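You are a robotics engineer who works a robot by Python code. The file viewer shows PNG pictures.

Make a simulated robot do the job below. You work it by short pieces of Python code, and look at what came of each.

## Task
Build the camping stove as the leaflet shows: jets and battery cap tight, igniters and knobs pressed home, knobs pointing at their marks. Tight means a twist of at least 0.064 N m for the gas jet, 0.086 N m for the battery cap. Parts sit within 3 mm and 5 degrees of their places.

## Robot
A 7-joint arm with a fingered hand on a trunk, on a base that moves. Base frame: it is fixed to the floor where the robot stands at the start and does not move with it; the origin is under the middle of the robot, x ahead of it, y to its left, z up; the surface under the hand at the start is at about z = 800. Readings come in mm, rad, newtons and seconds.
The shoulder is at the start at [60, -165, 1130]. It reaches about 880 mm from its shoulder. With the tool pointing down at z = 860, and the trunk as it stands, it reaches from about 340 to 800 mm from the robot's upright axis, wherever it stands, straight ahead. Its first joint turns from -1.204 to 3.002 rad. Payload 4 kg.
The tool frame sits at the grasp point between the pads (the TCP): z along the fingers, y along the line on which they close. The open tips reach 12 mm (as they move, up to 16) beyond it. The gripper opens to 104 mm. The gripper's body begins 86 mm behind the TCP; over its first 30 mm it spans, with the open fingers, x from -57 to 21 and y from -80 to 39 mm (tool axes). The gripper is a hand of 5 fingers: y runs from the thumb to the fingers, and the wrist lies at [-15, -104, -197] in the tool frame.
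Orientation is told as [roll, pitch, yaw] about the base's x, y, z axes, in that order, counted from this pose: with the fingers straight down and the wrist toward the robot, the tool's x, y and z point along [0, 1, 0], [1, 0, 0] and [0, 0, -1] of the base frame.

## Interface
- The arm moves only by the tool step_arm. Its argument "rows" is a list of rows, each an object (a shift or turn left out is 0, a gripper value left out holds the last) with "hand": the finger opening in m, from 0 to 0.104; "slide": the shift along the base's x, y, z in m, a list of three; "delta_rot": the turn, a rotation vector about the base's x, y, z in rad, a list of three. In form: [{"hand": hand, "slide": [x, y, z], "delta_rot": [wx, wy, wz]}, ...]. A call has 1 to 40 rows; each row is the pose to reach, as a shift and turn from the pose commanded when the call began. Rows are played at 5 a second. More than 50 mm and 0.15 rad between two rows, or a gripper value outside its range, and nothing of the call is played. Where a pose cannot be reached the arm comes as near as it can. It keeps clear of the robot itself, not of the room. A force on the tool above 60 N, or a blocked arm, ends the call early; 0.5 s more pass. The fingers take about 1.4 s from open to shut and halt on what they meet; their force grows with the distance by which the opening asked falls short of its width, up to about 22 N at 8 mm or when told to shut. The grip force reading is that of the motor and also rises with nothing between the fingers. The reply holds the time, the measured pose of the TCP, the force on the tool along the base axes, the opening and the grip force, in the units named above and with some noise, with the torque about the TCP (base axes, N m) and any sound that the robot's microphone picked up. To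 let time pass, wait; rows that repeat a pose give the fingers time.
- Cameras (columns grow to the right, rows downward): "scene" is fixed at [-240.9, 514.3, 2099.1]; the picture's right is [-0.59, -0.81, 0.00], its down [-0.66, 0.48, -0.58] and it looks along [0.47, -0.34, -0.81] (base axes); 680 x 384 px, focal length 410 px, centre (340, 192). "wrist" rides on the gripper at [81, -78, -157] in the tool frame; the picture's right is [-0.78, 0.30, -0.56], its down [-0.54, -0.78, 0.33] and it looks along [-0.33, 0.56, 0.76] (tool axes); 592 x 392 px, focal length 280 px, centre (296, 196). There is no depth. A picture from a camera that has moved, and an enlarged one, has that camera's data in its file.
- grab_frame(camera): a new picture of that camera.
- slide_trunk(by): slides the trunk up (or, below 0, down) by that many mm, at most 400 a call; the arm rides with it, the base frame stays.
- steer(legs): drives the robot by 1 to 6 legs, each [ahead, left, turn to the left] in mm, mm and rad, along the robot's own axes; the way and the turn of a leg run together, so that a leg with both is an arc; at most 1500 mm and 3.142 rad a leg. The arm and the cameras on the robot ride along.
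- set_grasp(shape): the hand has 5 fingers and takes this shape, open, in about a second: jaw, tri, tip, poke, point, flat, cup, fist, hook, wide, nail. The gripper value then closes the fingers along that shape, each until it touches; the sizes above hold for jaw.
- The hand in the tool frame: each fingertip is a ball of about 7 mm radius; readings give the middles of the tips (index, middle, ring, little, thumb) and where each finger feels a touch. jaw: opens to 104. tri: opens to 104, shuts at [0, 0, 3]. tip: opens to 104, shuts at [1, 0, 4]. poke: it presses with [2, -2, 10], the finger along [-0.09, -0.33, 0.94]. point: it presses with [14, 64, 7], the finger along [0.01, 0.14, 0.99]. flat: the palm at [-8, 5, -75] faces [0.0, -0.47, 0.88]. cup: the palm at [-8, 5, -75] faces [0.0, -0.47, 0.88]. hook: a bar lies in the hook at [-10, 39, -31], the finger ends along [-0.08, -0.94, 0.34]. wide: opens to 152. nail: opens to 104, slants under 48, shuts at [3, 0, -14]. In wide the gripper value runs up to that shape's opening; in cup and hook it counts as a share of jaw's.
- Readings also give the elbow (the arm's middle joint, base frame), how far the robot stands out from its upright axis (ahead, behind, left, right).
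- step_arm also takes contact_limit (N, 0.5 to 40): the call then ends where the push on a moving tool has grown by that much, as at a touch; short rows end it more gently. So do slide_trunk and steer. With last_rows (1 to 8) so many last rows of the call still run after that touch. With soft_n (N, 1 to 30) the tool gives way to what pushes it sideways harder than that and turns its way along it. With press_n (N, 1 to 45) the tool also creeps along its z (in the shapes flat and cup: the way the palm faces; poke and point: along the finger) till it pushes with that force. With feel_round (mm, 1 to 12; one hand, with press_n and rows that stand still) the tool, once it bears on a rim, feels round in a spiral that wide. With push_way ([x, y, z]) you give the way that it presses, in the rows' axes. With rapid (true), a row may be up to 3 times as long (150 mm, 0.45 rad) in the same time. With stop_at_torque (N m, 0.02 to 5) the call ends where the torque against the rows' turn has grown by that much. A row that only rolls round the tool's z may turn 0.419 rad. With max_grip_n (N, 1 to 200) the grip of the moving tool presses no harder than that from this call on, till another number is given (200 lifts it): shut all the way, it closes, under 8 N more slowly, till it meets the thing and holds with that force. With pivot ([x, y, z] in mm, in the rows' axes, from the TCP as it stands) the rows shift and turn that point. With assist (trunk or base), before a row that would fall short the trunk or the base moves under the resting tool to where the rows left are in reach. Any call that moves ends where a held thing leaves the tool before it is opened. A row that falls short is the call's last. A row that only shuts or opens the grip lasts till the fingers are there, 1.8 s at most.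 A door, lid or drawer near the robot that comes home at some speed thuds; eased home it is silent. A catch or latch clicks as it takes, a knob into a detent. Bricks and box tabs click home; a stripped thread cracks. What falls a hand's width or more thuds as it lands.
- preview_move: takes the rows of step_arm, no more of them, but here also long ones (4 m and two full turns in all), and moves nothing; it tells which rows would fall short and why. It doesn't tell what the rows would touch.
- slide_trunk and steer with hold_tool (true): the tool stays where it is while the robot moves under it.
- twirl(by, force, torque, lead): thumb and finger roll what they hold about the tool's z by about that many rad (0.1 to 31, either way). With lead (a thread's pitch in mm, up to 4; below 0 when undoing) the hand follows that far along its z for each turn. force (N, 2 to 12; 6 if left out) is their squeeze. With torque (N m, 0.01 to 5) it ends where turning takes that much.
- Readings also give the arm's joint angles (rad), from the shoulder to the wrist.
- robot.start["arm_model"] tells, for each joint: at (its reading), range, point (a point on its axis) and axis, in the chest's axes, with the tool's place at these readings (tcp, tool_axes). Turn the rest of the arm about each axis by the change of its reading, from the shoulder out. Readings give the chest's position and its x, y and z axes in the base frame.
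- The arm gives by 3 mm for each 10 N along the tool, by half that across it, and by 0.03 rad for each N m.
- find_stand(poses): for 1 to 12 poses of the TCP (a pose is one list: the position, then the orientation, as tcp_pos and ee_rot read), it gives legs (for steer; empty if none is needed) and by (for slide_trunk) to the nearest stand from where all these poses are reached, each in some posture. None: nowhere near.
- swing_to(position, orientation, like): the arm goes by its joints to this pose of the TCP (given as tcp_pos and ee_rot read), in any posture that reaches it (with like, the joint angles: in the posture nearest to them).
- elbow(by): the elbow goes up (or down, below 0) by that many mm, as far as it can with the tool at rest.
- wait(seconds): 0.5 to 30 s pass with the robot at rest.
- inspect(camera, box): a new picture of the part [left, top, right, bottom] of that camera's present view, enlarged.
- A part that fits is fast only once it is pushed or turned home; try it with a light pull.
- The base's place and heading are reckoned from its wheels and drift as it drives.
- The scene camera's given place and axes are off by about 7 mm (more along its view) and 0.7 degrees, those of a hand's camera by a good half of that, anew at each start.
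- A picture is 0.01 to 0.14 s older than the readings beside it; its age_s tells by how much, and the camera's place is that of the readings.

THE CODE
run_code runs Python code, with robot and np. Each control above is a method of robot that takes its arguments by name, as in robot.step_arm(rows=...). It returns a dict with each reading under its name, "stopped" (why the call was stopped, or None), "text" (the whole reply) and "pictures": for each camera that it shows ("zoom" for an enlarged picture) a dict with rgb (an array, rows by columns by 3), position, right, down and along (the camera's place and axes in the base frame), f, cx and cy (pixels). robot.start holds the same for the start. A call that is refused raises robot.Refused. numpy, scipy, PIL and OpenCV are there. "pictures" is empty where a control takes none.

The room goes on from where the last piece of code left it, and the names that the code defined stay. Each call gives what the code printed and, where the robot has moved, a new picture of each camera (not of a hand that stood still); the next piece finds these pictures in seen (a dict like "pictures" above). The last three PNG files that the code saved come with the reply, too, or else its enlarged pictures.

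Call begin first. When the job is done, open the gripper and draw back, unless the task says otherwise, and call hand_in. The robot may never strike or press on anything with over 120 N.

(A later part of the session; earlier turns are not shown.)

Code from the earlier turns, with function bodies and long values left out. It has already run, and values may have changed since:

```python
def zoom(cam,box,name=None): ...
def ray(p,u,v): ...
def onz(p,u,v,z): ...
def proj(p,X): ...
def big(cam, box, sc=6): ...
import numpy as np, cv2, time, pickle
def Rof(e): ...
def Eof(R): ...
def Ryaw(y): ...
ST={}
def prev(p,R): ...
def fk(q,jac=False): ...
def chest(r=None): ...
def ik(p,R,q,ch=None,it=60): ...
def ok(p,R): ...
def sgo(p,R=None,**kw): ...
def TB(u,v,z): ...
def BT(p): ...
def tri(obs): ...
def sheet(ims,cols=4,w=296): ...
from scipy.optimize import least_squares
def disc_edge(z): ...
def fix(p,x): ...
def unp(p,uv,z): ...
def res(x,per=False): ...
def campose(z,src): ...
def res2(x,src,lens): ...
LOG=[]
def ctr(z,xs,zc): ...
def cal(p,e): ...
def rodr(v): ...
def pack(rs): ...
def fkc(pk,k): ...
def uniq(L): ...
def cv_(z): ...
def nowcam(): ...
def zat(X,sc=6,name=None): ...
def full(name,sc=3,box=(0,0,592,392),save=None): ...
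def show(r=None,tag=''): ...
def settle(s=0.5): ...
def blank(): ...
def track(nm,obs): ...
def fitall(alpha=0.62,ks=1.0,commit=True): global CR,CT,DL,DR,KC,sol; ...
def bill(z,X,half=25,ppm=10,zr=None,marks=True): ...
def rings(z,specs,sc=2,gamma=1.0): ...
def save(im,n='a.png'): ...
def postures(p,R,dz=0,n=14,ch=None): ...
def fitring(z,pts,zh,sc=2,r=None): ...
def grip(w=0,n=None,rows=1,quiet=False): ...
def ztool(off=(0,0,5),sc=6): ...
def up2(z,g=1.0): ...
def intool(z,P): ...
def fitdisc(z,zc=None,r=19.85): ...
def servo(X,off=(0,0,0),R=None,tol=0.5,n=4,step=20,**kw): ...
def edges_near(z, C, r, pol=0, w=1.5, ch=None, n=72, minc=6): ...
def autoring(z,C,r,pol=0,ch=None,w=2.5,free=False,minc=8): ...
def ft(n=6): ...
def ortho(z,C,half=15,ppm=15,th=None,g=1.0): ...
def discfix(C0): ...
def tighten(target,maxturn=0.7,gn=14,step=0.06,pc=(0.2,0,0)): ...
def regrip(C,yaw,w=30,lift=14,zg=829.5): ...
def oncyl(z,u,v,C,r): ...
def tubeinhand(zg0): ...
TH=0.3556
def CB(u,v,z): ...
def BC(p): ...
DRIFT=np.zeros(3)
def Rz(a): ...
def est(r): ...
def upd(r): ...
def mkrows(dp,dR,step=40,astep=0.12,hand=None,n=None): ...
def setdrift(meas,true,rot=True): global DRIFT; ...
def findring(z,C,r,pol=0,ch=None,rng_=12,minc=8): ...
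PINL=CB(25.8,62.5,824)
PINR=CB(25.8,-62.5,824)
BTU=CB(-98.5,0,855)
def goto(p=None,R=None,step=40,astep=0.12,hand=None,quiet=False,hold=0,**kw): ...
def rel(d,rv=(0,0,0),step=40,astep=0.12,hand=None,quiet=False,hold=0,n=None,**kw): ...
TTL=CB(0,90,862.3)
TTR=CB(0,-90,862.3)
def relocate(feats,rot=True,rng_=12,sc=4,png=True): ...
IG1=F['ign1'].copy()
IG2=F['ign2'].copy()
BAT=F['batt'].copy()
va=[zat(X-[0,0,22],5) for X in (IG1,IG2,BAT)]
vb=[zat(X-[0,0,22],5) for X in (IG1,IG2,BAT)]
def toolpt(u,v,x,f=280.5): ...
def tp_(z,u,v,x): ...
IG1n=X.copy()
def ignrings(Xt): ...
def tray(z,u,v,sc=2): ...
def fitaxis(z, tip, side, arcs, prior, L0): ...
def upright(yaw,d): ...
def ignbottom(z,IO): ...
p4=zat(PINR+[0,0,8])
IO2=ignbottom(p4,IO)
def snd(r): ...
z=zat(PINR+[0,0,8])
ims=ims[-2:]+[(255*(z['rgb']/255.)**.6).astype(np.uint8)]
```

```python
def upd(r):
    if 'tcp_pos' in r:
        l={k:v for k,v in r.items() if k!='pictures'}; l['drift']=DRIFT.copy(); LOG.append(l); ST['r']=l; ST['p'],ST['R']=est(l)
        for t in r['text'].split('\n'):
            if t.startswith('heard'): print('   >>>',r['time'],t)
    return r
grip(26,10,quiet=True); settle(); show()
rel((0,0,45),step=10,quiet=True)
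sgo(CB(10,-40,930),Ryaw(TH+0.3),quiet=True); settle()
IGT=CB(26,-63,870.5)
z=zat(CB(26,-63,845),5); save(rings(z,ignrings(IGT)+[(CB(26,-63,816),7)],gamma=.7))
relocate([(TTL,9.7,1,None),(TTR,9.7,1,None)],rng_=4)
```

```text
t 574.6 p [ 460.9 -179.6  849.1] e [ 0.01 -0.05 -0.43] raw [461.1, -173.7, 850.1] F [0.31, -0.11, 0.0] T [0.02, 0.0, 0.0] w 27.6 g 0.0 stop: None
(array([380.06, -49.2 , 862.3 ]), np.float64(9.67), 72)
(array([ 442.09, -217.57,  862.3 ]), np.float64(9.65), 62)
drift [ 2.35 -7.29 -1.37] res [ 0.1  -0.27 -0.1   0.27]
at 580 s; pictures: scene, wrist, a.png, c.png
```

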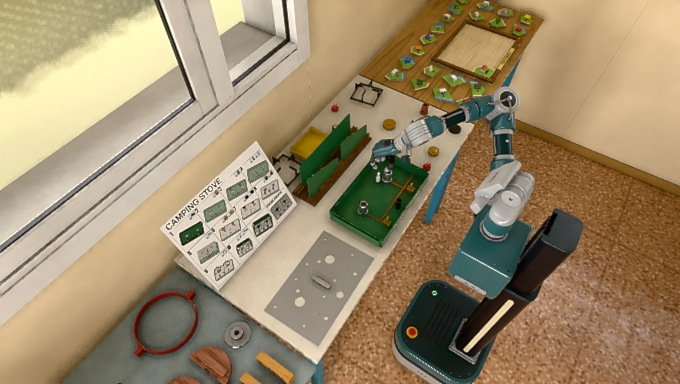

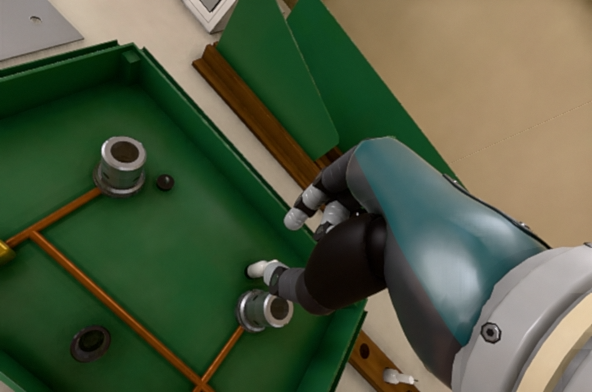

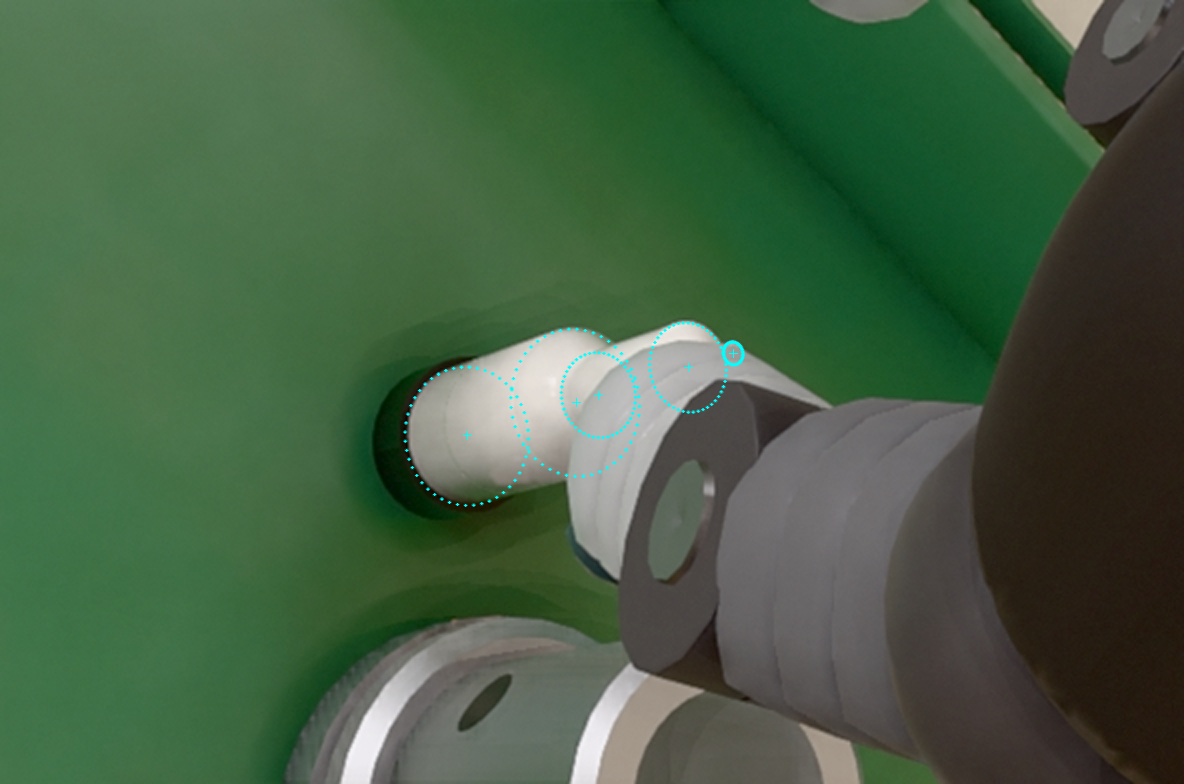

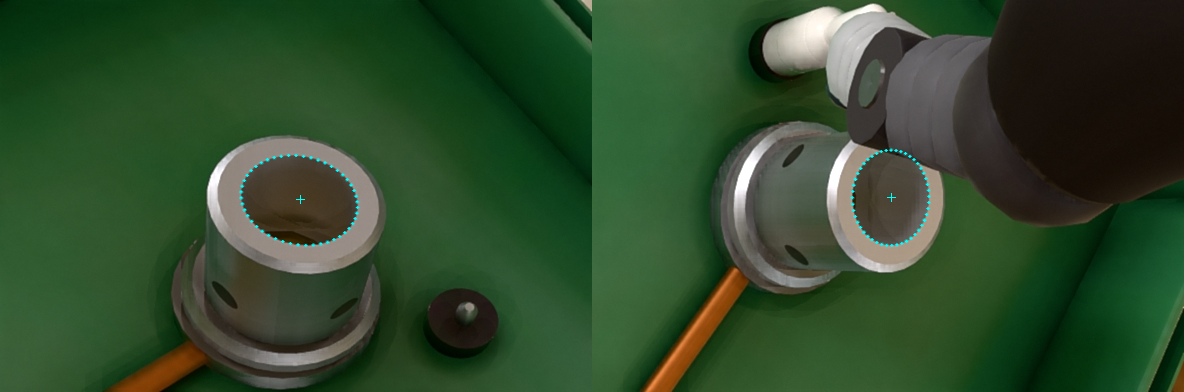

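```python
X,e=tri([(va[1],957-592,153),(vb[1],796-592,615-392)]) if False else (IG2+(IG1n-IG1),0)
sgo((X[0],X[1],930),Ryaw(TH),quiet=True,hand=30); settle()
servo((X[0],X[1],880),(0,0,0),Ryaw(TH),n=2)
z1=zat(X-[0,0,15],6)
a=findring(z1,X-[0,0,8.1],4,-1,(.3,0,1),rng_=3); b=findring(z1,X-[0,0,30.2],7,-1,(.3,0,1),rng_=3); print(X,a,b)
save(rings(z1,ignrings(X)))
```

```text
servo 1 err [ 0.21  0.21 -1.37] rot [-1.15 -3.17  4.04] mrad
[ 559.02 -372.85  857.56] (array([ 559.44, -373.11,  849.46]), np.float64(4.13), 62) (array([ 554.87, -371.27,  827.36]), np.float64(6.91), 27)
at 585 s; pictures: scene, wrist, a.png
```

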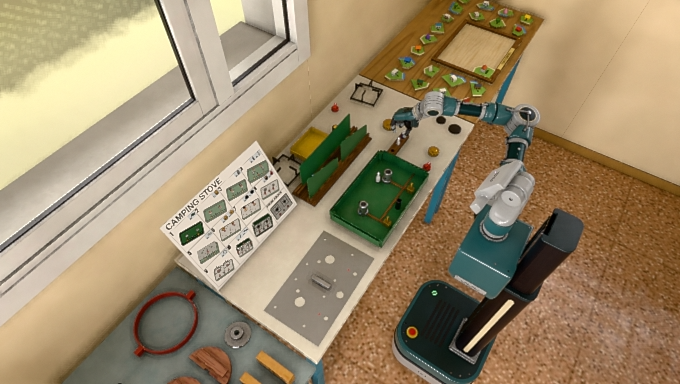

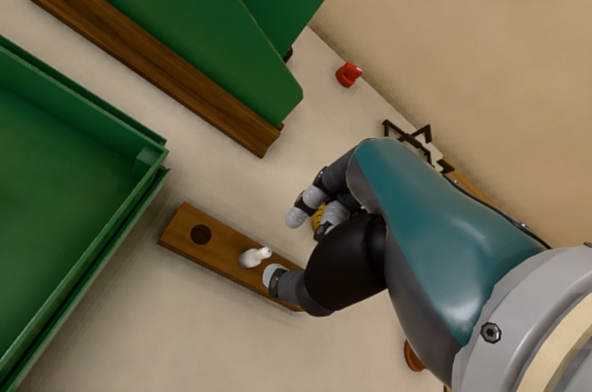

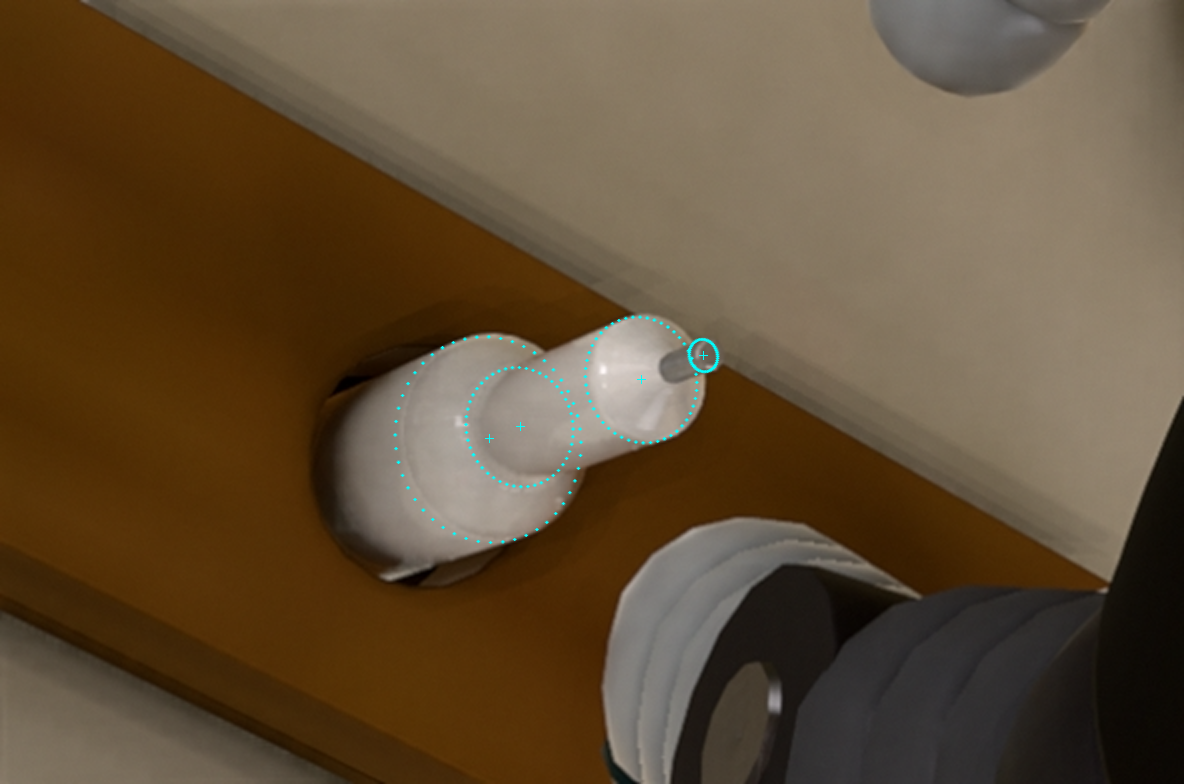

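```python
X=np.array([559.3,-373.0,857.8])
servo((X[0],X[1],842.5),(0.2,-0.8,0),Ryaw(TH),step=10,n=3,tol=0.4)
z=zat(X-[0,0,15],6); a=findring(z,X-[0,0,8.1],4,-1,(.3,0,1),rng_=2); print(a,intool(z,a[0])); assert np.linalg.norm(intool(z,a[0])[:2]-[0,-0.8])<1.3
grip(0,10); zg0=ST['p'][2]; settle()
rel((0,0,32),step=5); settle(); show()
zh=ztool((0,0,12),5); Xt=zh['tp']+zh['tR']@intool(z,X)
save(up2(zh))
```

```text
servo 2 err [-0.45  0.49  0.26] rot [3.26 2.67 5.09] mrad
(array([ 559.38, -373.64,  849.7 ]), np.float64(4.09), 56) [ 0.16 -1.19 -7.46]
 t 591.1 p [ 560.6 -373.4  842.2] e [-0.   -0.    0.35] raw [562.0, -369.5, 842.0] F [-0.07, 0.02, 0.14] T [-0.03, 0.0, 0.0] w 5.5 g 5.8 stop: None
    | touch: [[1.8, 4.7, 2.8], -, -, -, [1.0, -3.2, 2.8]]
    tips [1.0, 8.8, 4.0] [-0.2, -8.0, 3.8]
 t 593.4 p [ 560.8 -372.6  874.5] e [-0.01 -0.    0.35] raw [560.7, -367.4, 874.6] F [0.8, -0.8, 0.3] T [0.02, 0.02, 0.0] w 6.4 g 4.4 stop: None
    | touch: [[2.1, 4.7, 3.7], -, -, -, [0.6, -3.4, 2.9]]
 t 593.9 p [ 560.9 -372.6  874.5] e [-0.   -0.    0.35] raw [560.6, -367.4, 874.5] F [-0.34, -0.31, -0.15] T [0.0, -0.05, 0.0] w 6.4 g 5.0 stop: None
    | touch: [[2.3, 4.5, 2.6], -, -, -, [0.6, -3.1, 2.7]]
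at 594 s; pictures: scene, wrist, a.png
```

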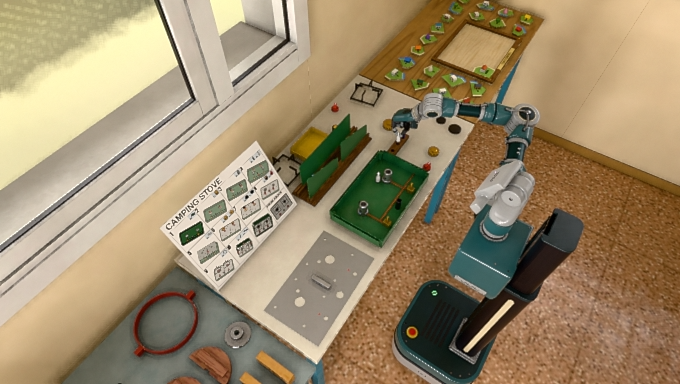

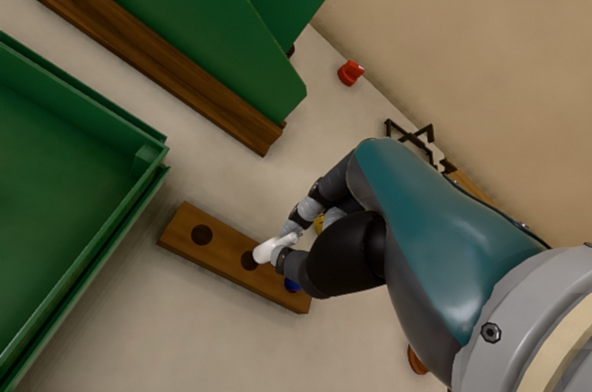

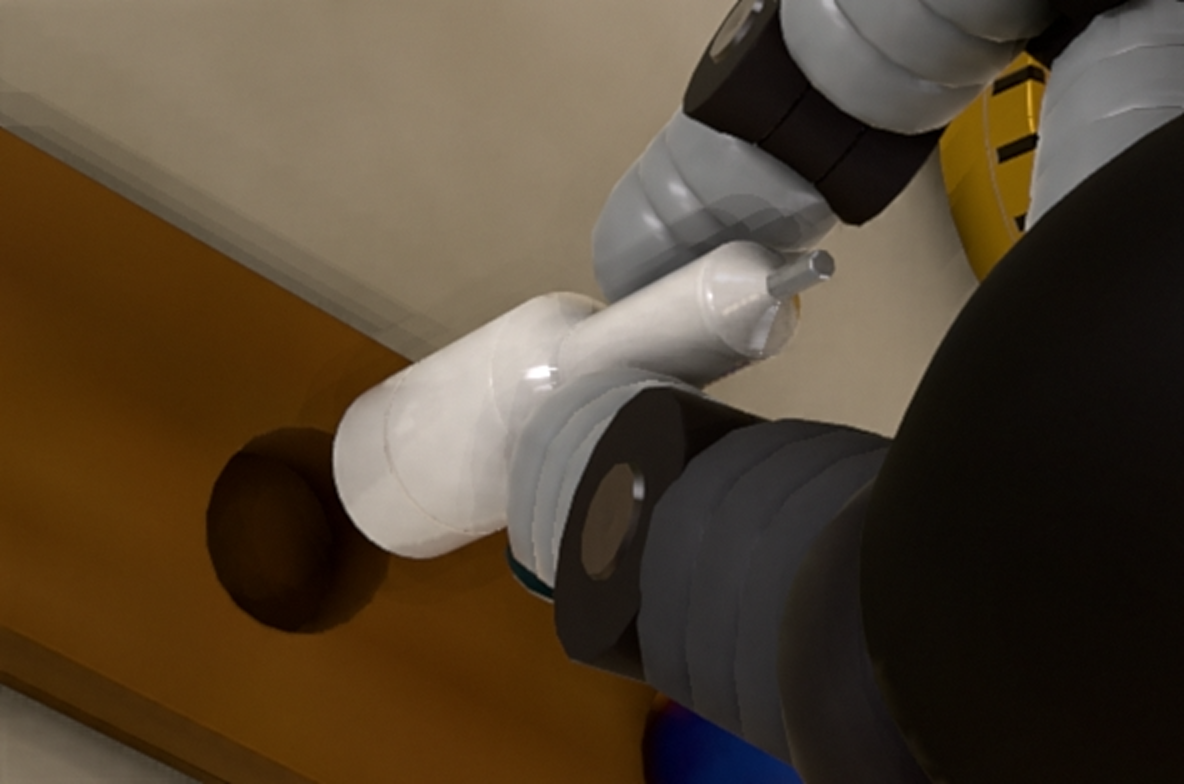

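```python
A_,d_,dL=fitaxis(zh,(823,263),[(365,392,7),(450,345,7),(525,301,7),(450,551,7),(503,526,7),(620,300,4),(715,249,4),(710,384,4),(760,359,4)],
    [(u,v,6.95,54.3) for u,v in [(333,460),(338,425),(350,405),(340,497),(365,537),(400,556)]],(np.array([0.9,0.8,3.2]),0.7,-15.8),0.5)
IO=A_+d_*(54.3+dL); print('bottom',IO)
RI=upright(TH+0.785,d_)
sgo((560,-373,940),quiet=True)
sgo(CB(20,-60,940),Ryaw(TH+0.4),quiet=True)
r=upd(robot.steer(legs=[[0,110,0]])); show()
sgo(PINL+[0,0,115],RI,quiet=True); settle()
def bossfind(z,P,rng_=2): return findring(z,[P[0],P[1],815.7],7.97,-1,(1,-1,0),rng_=rng_)
PINL=CB(26.2,63,824)
p1=zat(PINL-[0,0,5],5); b=bossfind(p1,PINL,10); print(BC(b[0]),b[1:]); save(rings(p1,[(b[0],8)],gamma=.7)); print(ST['r']['joint angles'])
```

```text
tip [  0.98   3.18 -16.12] dir [ -1. -72. 997.] dL -0.06 rms 0.54 sd dir [5. 6.]
bottom [ 0.91 -0.71 37.98]
 t 598.0 p [410.4 -79.2 938.2] e [0.   0.   0.76] raw [411.4, -73.4, 939.3] F [0.1, -0.1, 0.5] T [-0.03, -0.04, -0.01] w 6.3 g 4.7 stop: None
    | touch: [[2.7, 5.1, 2.8], -, -, -, [1.1, -3.7, 2.7]]
[ 25.42  63.78 815.7 ] (np.float64(7.95), 57)
[-0.867, 2.115, 1.141, 1.97, 1.894, -0.892, 0.106]
at 601 s; pictures: scene, wrist, a.png
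```

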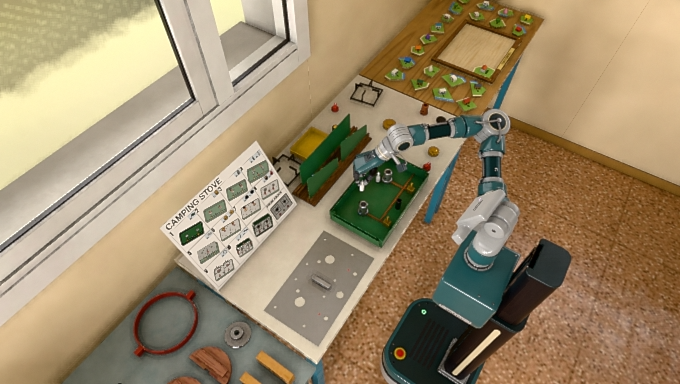

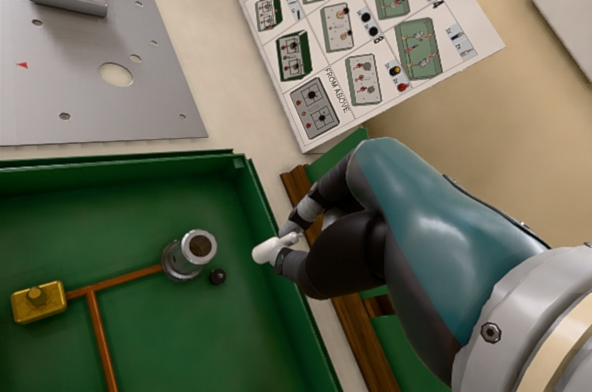

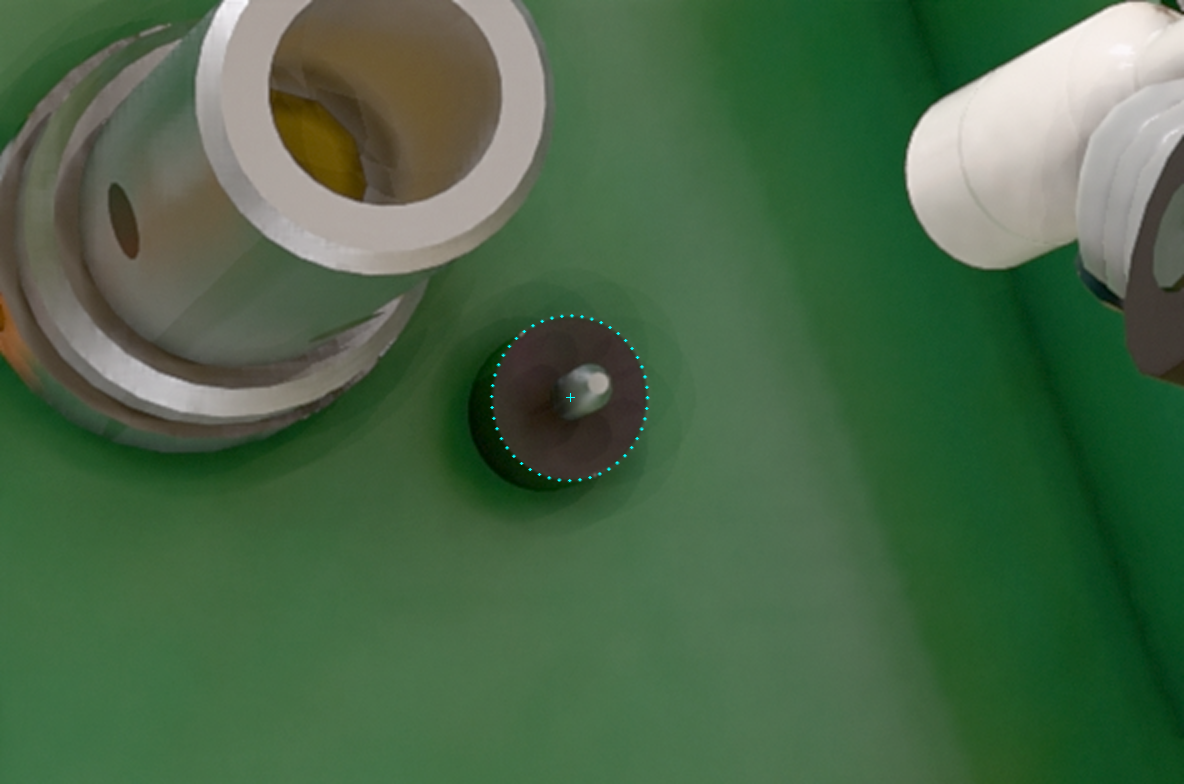

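```python
setdrift([b[0]],[CB(26.2,63,815.7)])
servo(PINL+[0,0,30],IO,RI,n=2); p3=zat(PINL+[0,0,3]); IO=ignbottom(p3,IO); b=bossfind(p3,PINL); print(BC(b[0]),b[1:])
servo([b[0][0],b[0][1],828.5],IO,RI,n=3,tol=0.4); p4=zat(PINL+[0,0,3]); IO=ignbottom(p4,IO)
b=bossfind(p4,PINL); print(BC(b[0]),b[1:],BC(ST['p']+ST['R']@IO))
save(rings(p4,[(b[0],8),(p4['tp']+p4['tR']@IO,7,(255,0,0))],gamma=.7))
```

```text
drift [ 3.36 -7.75 -1.37] res [0. 0.]
servo 1 err [-0.18  0.04  0.22] rot [-3.9  -1.14 -2.46] mrad
bottom in tool [ 1.32  0.18 38.04] r 6.97 43
[ 26.38  63.32 815.7 ] (np.float64(8.0), 57)
servo 1 err [-0.04 -0.09  0.53] rot [-4.88 -0.77 -2.83] mrad
bottom in tool [ 1.4  -0.04 38.03] r 6.78 26
[ 26.12  63.47 815.7 ] (np.float64(7.96), 29) [ 26.24  63.29 827.97]
at 604 s; pictures: scene, wrist, a.png
```

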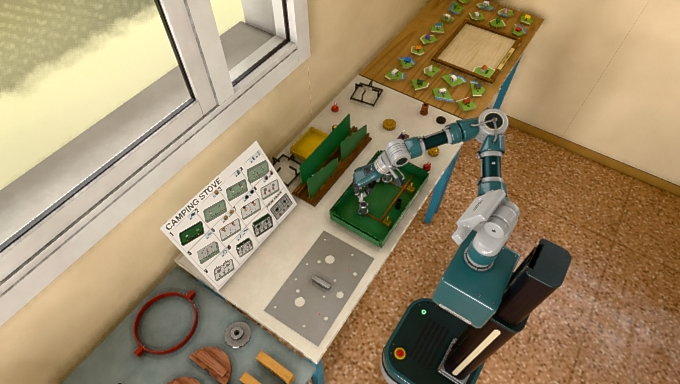

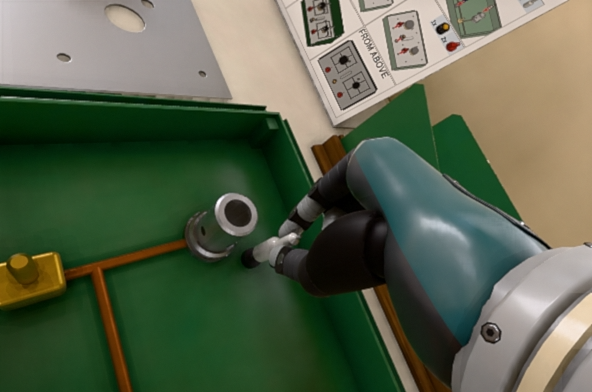

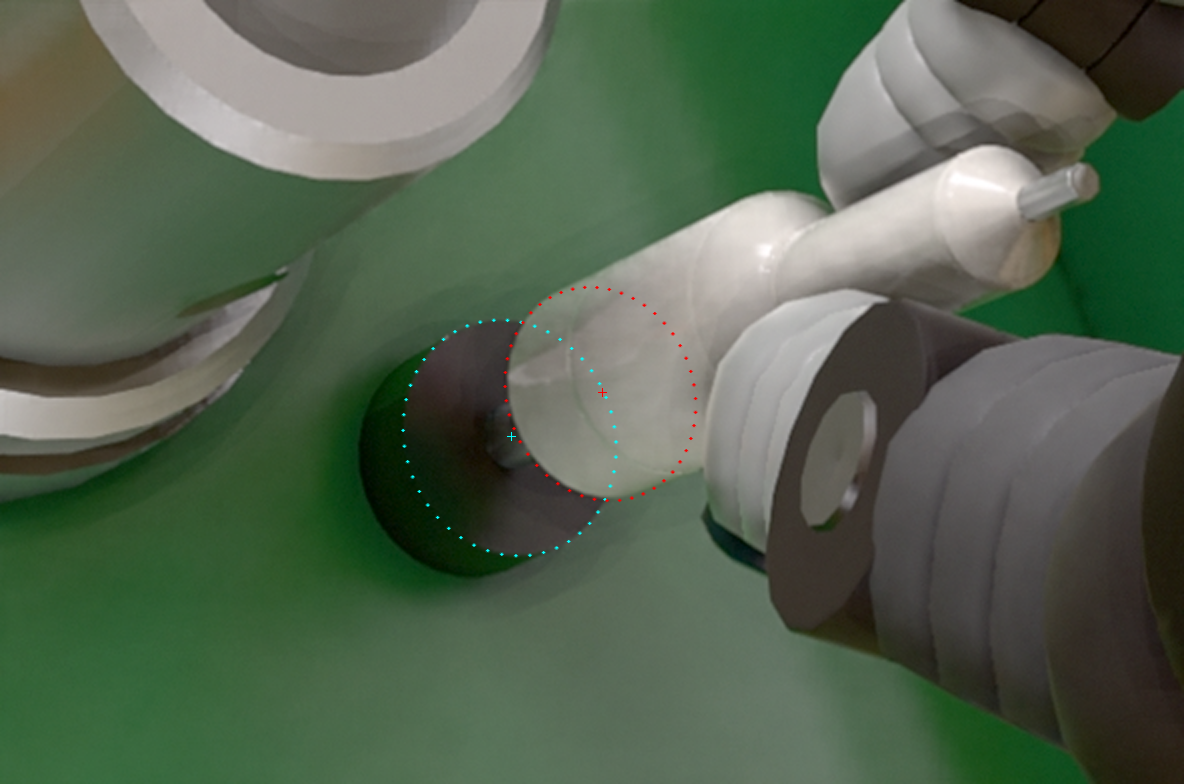

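```python
def heard(r): return [t for t in r['text'].split('\n') if t.startswith('heard')]
def presshome(off,fmax=8,step=0.7,n=14,look=None,after=1):
    ims=[]; got=None
    for i in range(n):
        r=rel((0,0,-step),quiet=True); h=heard(r); r=settle(); h+=heard(r); f=np.array(r['mean force'])
        print(BC(ST['p']+ST['R']@off).round(2),r['tcp_pos'][2],f,r['gripper_force'],r['width'],h)
        if h and got is None: got=i
        if f[2]>fmax or np.linalg.norm(f[:2])>6 or (got is not None and i>=got+after): break
    return got is not None
r=rel((0,0,-11),step=0.6,contact_limit=2.5); settle(); print(BC(ST['p']+ST['R']@IO))
got=presshome(IO); print(got)
p4=zat(PINL+[0,0,8]); save(up2(p4,.6))
```

```text
t 608.8 p [413.8 -67.5 854.6] e [ 0.   -0.07  1.14] raw [412.3, -61.3, 853.2] F [-0.7, 0.2, -0.5] T [0.02, -0.02, 0.03] w 5.1 g 4.5 stop: None
    | touch: [[1.9, 5.1, 4.0], -, -, -, [1.0, -3.5, 3.0]]
[ 26.71  63.61 816.68]
[ 26.71  63.61 816.68] 853.3 [-0.03  0.02 -0.65] 4.6 5.1 []
[ 25.82  62.92 814.69] 852.9 [0.19 0.21 0.03] 4.4 5.4 []
[ 25.84  63.82 814.83] 854.4 [0.51 0.31 1.09] 4.6 5.4 []
   >>> 613.0 heard: snap
[ 26.21  64.19 814.26] 853.1 [ 0.59 -0.06  2.84] 10.0 4.7 ['heard: snap']
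[ 26.2   64.12 814.25] 853.0 [0.99 0.41 2.6 ] 10.1 4.5 []
True
at 614 s; pictures: scene, wrist, a.png
```

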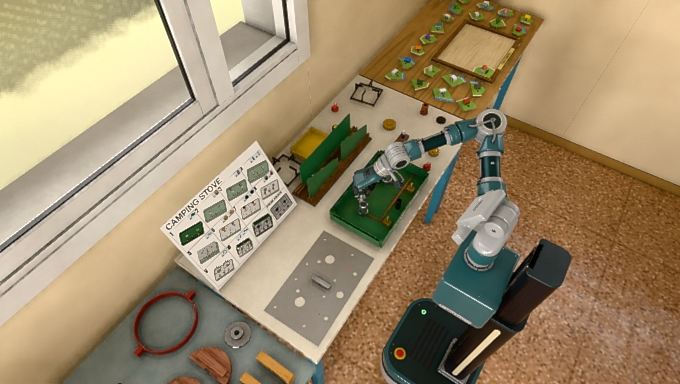

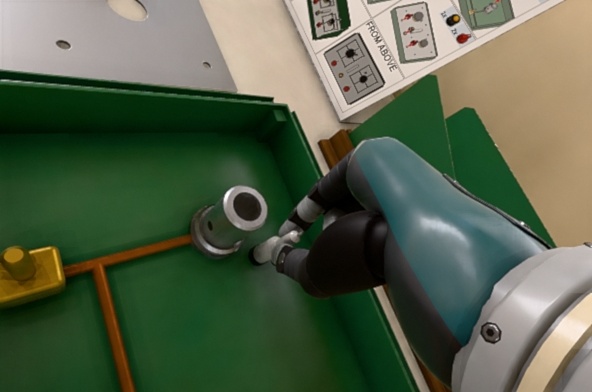

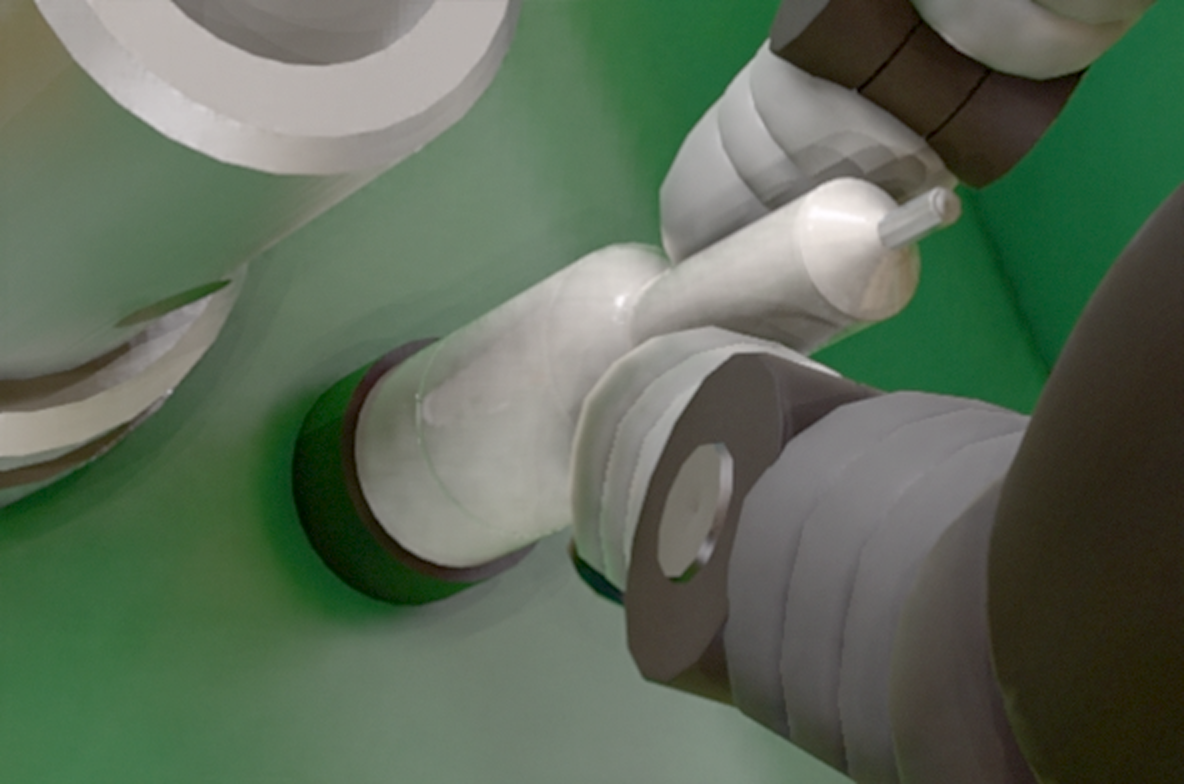

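```python
presshome(IO,fmax=5.5,n=4)
def pulltest(off,f=-2,step=0.9,n=10):
    for i in range(n):
        rel((0,0,step),quiet=True); r=settle(); F_=r['mean force']
        if F_[2]<f: break
    print('pull',i,BC(ST['p']+ST['R']@off).round(2),F_)
pulltest(IO)
grip(26,10,quiet=True); settle(); rel((0,0,45),step=10,quiet=True)
sgo(CB(20,30,935),Ryaw(TH),quiet=True,hand=36); settle()
z=zat(CB(26,63,845),5); save(rings(z,ignrings(CB(26.2,63,870))+[(CB(26.2,63,815.7),7)],gamma=.7),'b.png')
X=BAT.copy()
sgo((X[0],X[1],935),Ryaw(TH),quiet=True); servo((X[0],X[1],885),(0,0,0),Ryaw(TH),n=2); print(ST['r']['joint angles'])
z1=zat(X-[0,0,15],5); a=findring(z1,X-[0,0,1],7,-1,(.3,0,1),rng_=5); print(X,a)
save(rings(z1,[(a[0],7)]))
```

```text
[ 26.27  63.54 813.44] 852.8 [1.86 1.04 3.24] 10.1 4.5 []
[ 27.01  63.88 813.64] 850.7 [ 0.78 -0.25  4.66] 10.3 4.7 []
[ 26.76  64.26 814.07] 850.6 [1.51 0.47 5.88] 9.5 4.7 []
pull 6 [ 26.28  63.07 814.23] [3.8, 3.04, -3.45]
servo 1 err [-0.19 -0.05  0.43] rot [ 4.67  2.44 -4.19] mrad
[-0.492, 1.772, 0.574, 1.466, 1.735, -1.012, -0.007]
[ 574.44 -415.88  853.55] (array([ 574.61, -415.84,  852.55]), np.float64(6.88), 50)
at 634 s; pictures: scene, wrist, b.png, a.png
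```

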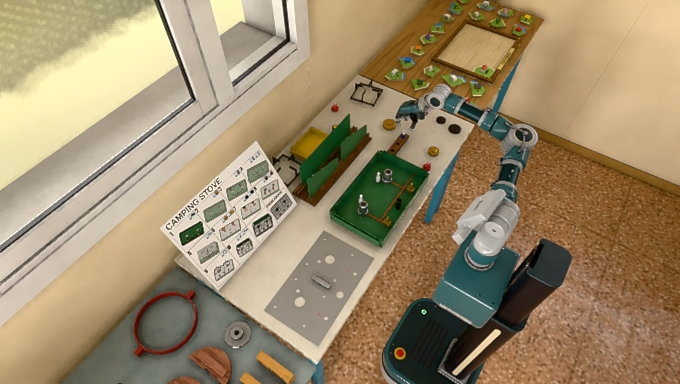

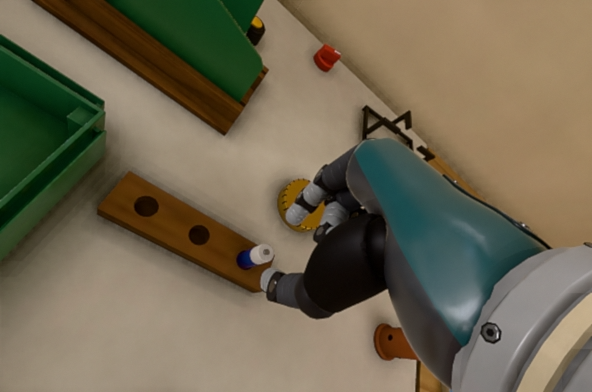

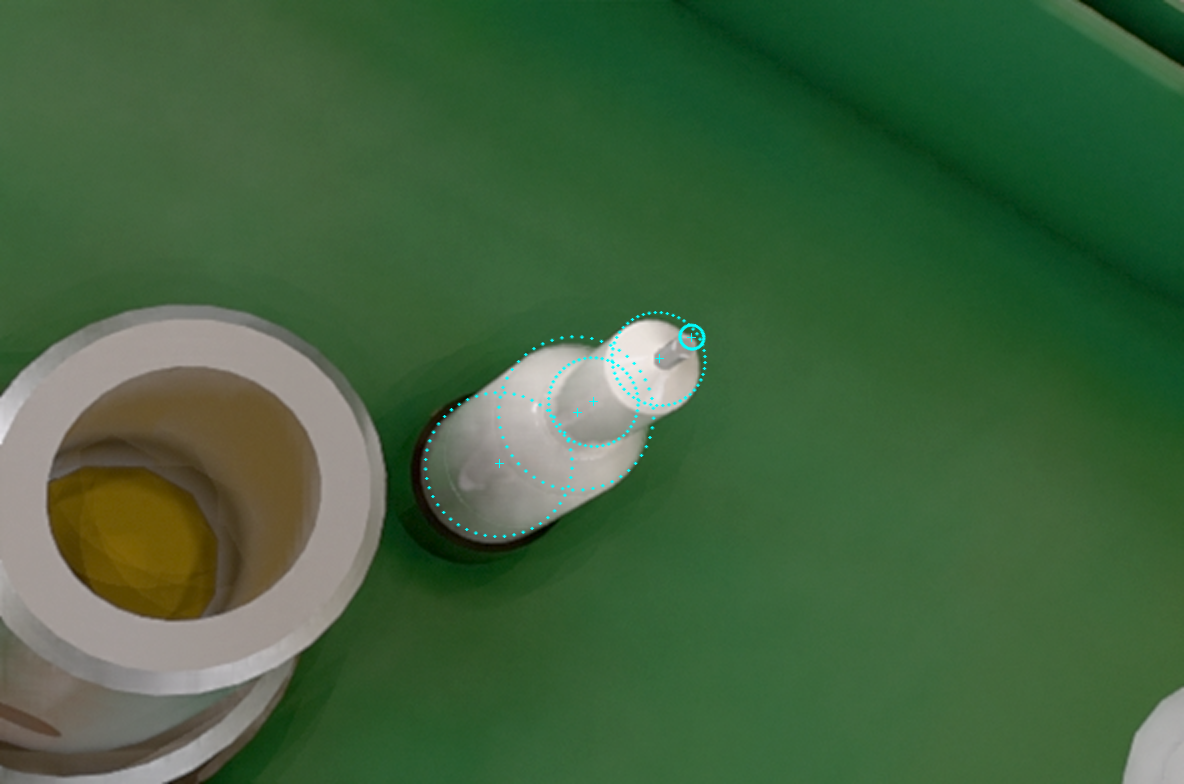

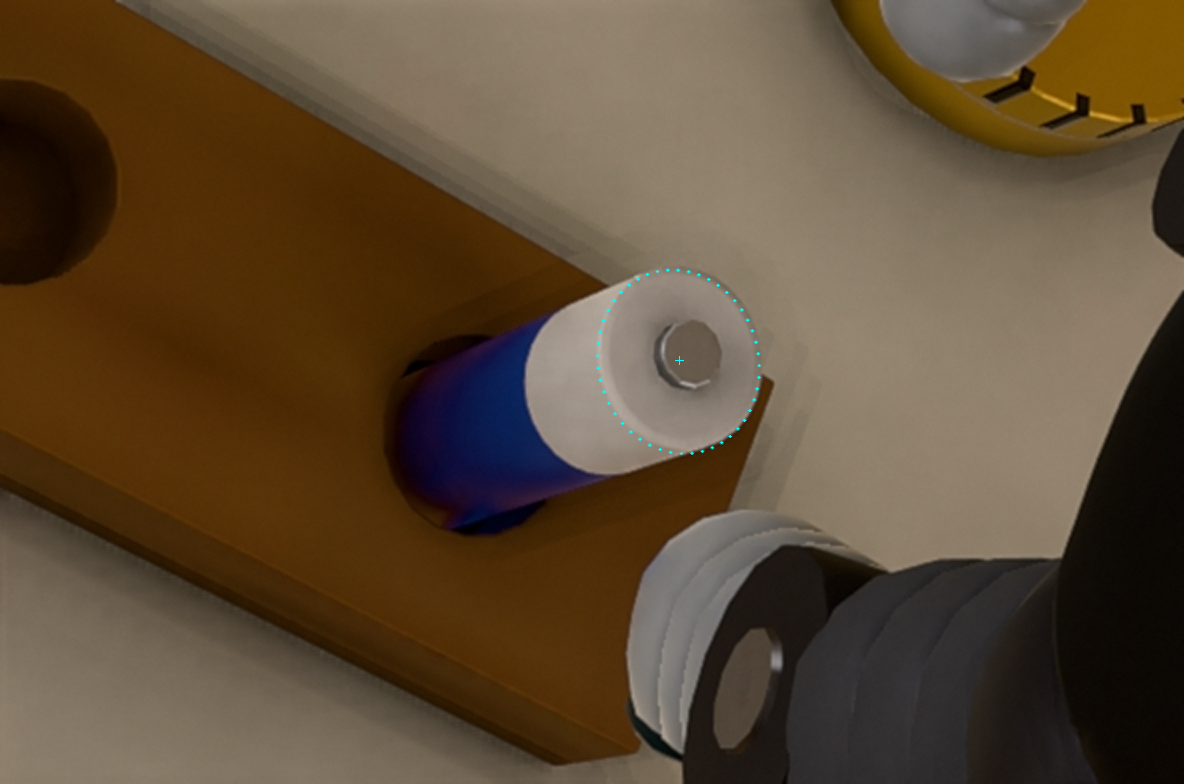

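```python
X=a[0].copy()
servo((X[0],X[1],851),(0.2,-0.3,0),Ryaw(TH),step=10,n=3,tol=0.4)
z=zat(X-[0,0,15],5); a=findring(z,X,6.9,-1,(.3,0,1),rng_=2); print(a,intool(z,a[0])); assert np.linalg.norm(intool(z,a[0])[:2]-[0,-0.3])<1.3
grip(0,10); zg0=ST['p'][2]; settle()
rel((0,0,32),step=5); settle(); show()
zh=ztool((0,0,20),5)
save(up2(zh))
```

```text
servo 1 err [-0.02 -0.26 -0.12] rot [-0.12 -8.08 -4.63] mrad
(array([ 573.87, -415.49,  852.55]), np.float64(6.88), 34) [ 0.55 -1.   -1.43]
 t 637.8 p [ 574.5 -415.9  851. ] e [0.   0.01 0.36] raw [574.4, -410.3, 850.4] F [0.03, 0.07, 0.16] T [0.0, -0.04, 0.02] w 9.0 g 10.0 stop: None
    | touch: [[0.0, 5.8, 3.9], -, -, -, [0.9, -8.3, 2.3]]
    tips [1.3, 10.8, 3.6] [0.4, -12.7, 3.1]
 t 640.1 p [ 574.9 -415.7  884.4] e [0.   0.01 0.36] raw [575.5, -409.0, 884.6] F [0.1, -0.9, -0.5] T [0.03, 0.02, -0.04] w 9.3 g 9.8 stop: None
    | touch: [[0.6, 7.2, 3.5], -, -, -, [1.5, -7.6, 2.5]]
 t 640.6 p [ 575.  -415.8  884.4] e [0.   0.01 0.36] raw [575.6, -409.0, 884.5] F [0.27, 0.5, -0.25] T [-0.02, -0.01, -0.02] w 9.3 g 10.7 stop: None
    | touch: [[0.0, 7.3, 4.2], -, -, -, [1.3, -7.5, 3.2]]
at 641 s; pictures: scene, wrist, a.png
```

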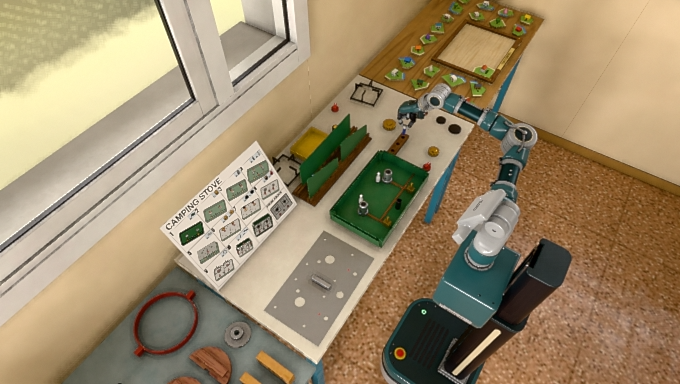

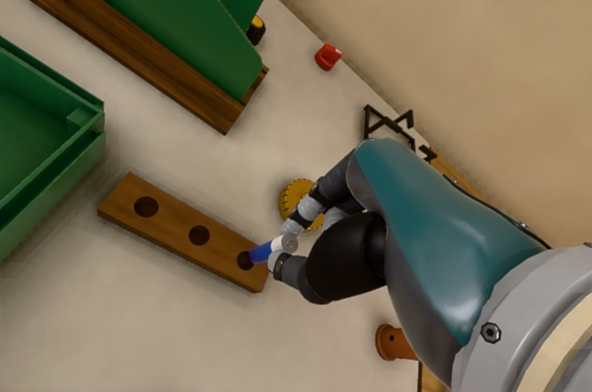

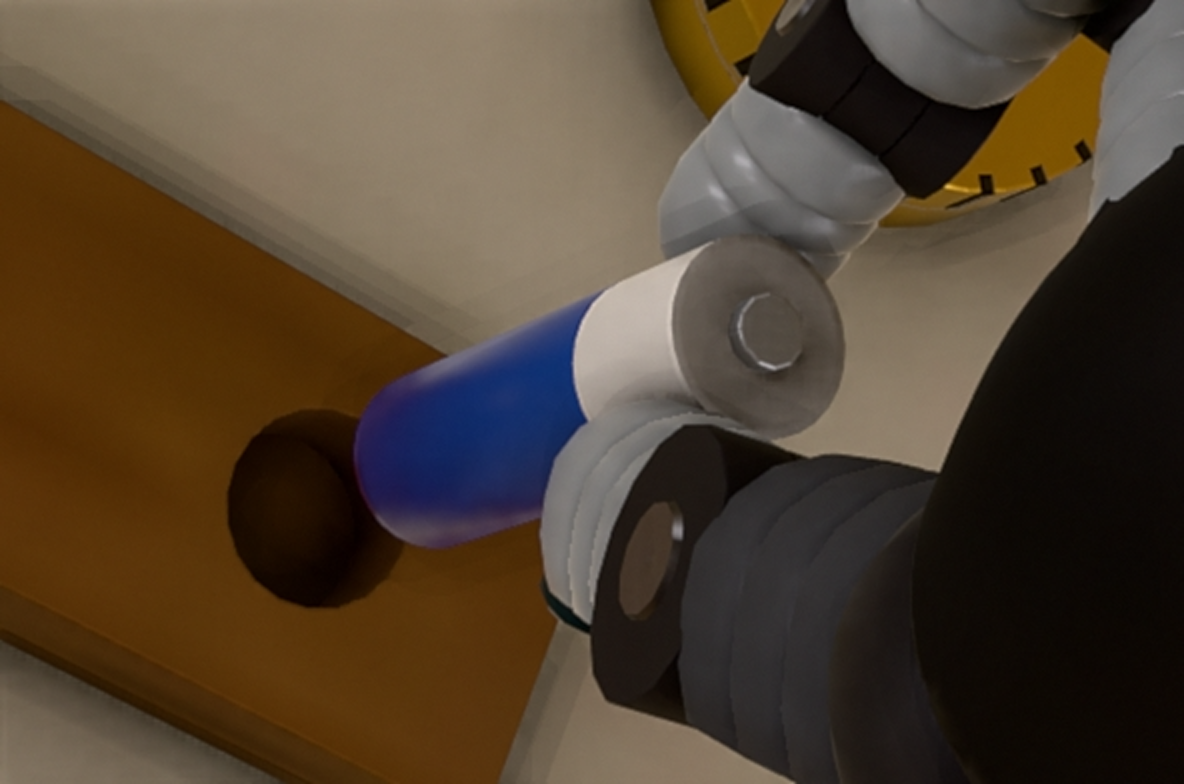

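```python
A_,d_,dL=fitaxis(zh,(770,331),[(400,376,7),(500,335,7),(600,290,7),(690,250,7),(460,544,7),(535,519,7)],
    [(u,v,6.95,50.5) for u,v in [(355,450),(360,418),(378,392),(362,490),(385,528),(420,547)]]+[(u,v,6.9,1.5) for u,v in [(745,236),(820,280),(845,350),(825,412),(671,320)]],(np.array([0.2,-0.4,3.3]),0.7,-2.6),0.5)
BO=A_+d_*(50.5+dL); print('bottom',BO)
RB=upright(TH,d_)
sgo((575,-416,950),quiet=True)
sgo(CB(0,-40,950),RB,quiet=True)
r=upd(robot.steer(legs=[[-90,-20,0]])); show(); print(BC(ST['p']),r['joint angles'])
sgo(BTU+[0,0,85],RB,quiet=True); settle(); print(ST['r']['joint angles'])
p1=zat(BTU,5); save(rings(p1,[(BTU,8),(BTU,10.5)],gamma=.5))
```

```text
tip [ 0.18  0.13 -3.32] dir [   1.    7. 1000.] dL -0.12 rms 0.65 sd dir [3. 3.]
bottom [ 0.23  0.5  47.06]
 t 645.8 p [ 347.8 -221.3  951.9] e [-0.    0.    0.35] raw [347.5, -214.1, 952.7] F [0.7, -0.1, 0.0] T [-0.01, -0.03, 0.03] w 9.3 g 9.4 stop: None
    | touch: [[-0.3, 7.3, 4.0], -, -, -, [1.1, -6.5, 4.0]]
[-89.69 -60.71 951.91] [-0.387, 2.087, 0.714, 2.117, 1.602, -1.121, 0.939]
[-0.443, 2.244, 0.757, 2.18, 1.593, -1.054, 1.147]
at 648 s; pictures: scene, wrist, a.png
```

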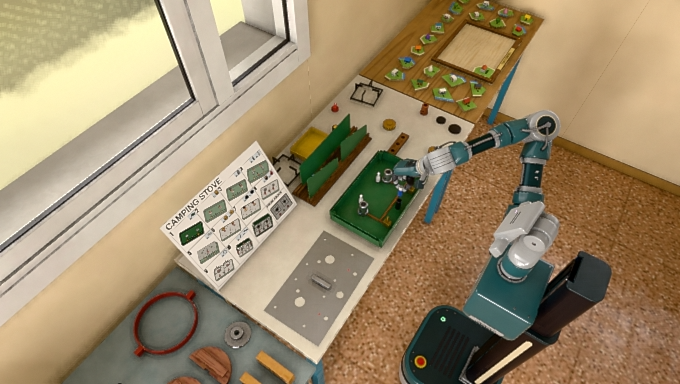

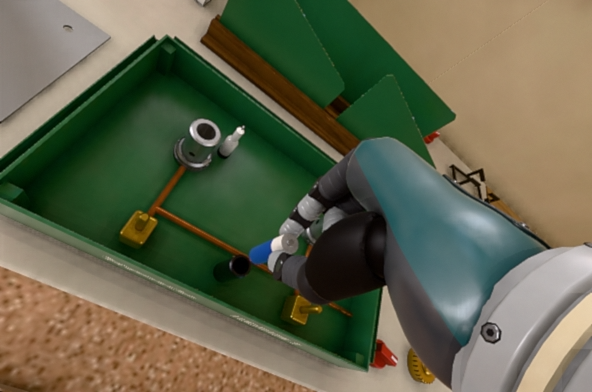

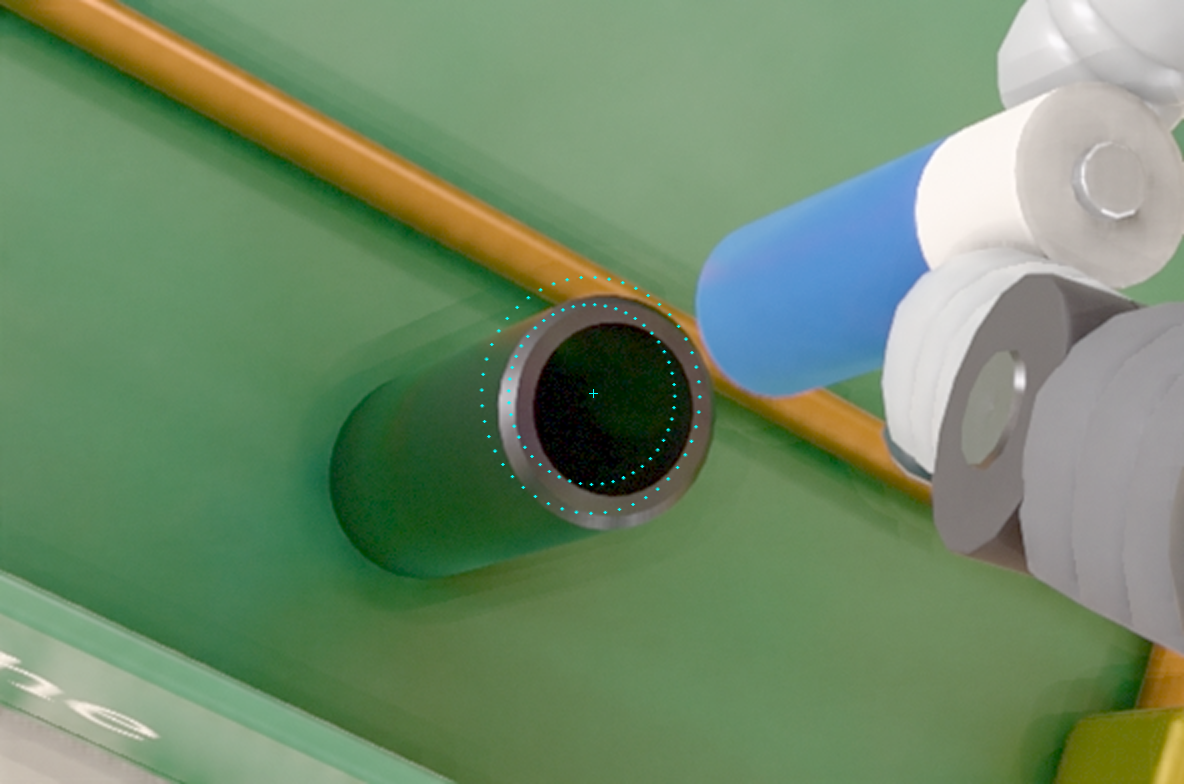

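```python
def mouth(z,C,rng_=4): return findring(z,C,7.7,1,(1,0,.6),rng_=rng_,minc=4)
a=mouth(p1,BTU); print(BC(a[0]),a[1:])
sgo(BTU+[0,0,85],upright(TH+1.0,d_),quiet=True); settle(); p2=zat(BTU,5); b=mouth(p2,BTU); print(BC(b[0]),b[1:])
X,e=tri([(p1,*proj(p1,a[0])),(p2,*proj(p2,b[0]))]); print(BC(X),e)
sgo(X+[0,0,85],RB,quiet=True)
servo(X+[0,0,12],BO,RB,n=3,tol=0.4); p3=zat(X+[0,0,10],5); a=mouth(p3,X,2); print(BC(a[0]),a[1:])
def batbottom(z,O):
    C=z['tp']+z['tR']@O; uv=edges_near(z,C,7,-1,1.5,(-.3,-.3,1),n=120,minc=15); P=unp(z,uv,C[2])
    dirc=C[:2]-z['position'][:2]; dirc/=np.linalg.norm(dirc); w=(P[:,:2]-C[:2]); w/=np.linalg.norm(w,axis=1)[:,None]
    P=P[w@dirc<0.05]
    f=least_squares(lambda y:np.linalg.norm(P[:,:2]-y[:2],axis=1)-y[2],[*C[:2],7],loss='cauchy',f_scale=0.1)
    o=intool(z,[f.x[0],f.x[1],C[2]]); print('bottom in tool',o,'r',f.x[2].round(2),len(P)); return o
BO2=batbottom(p3,BO); print(BC(ST['p']+ST['R']@BO2))
save(rings(p3,[(a[0],7.7),(p3['tp']+p3['tR']@BO2,7,(255,0,0))],gamma=.5))
```

```text
[-98.79  -2.43 855.  ] (np.float64(7.76), 72)
[-99.32  -1.71 855.  ] (np.float64(7.74), 72)
[-99.53  -1.9  856.27] [0.33 0.33]
servo 2 err [-0.77  0.33 -0.25] rot [ 1.46 -3.64  0.93] mrad
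[-99.03  -2.66 856.27] (np.float64(7.78), 46)
bottom in tool [ 0.07  0.51 47.06] r 7.14 62
[-98.91  -2.63 868.52]
at 656 s; pictures: scene, wrist, a.png
```

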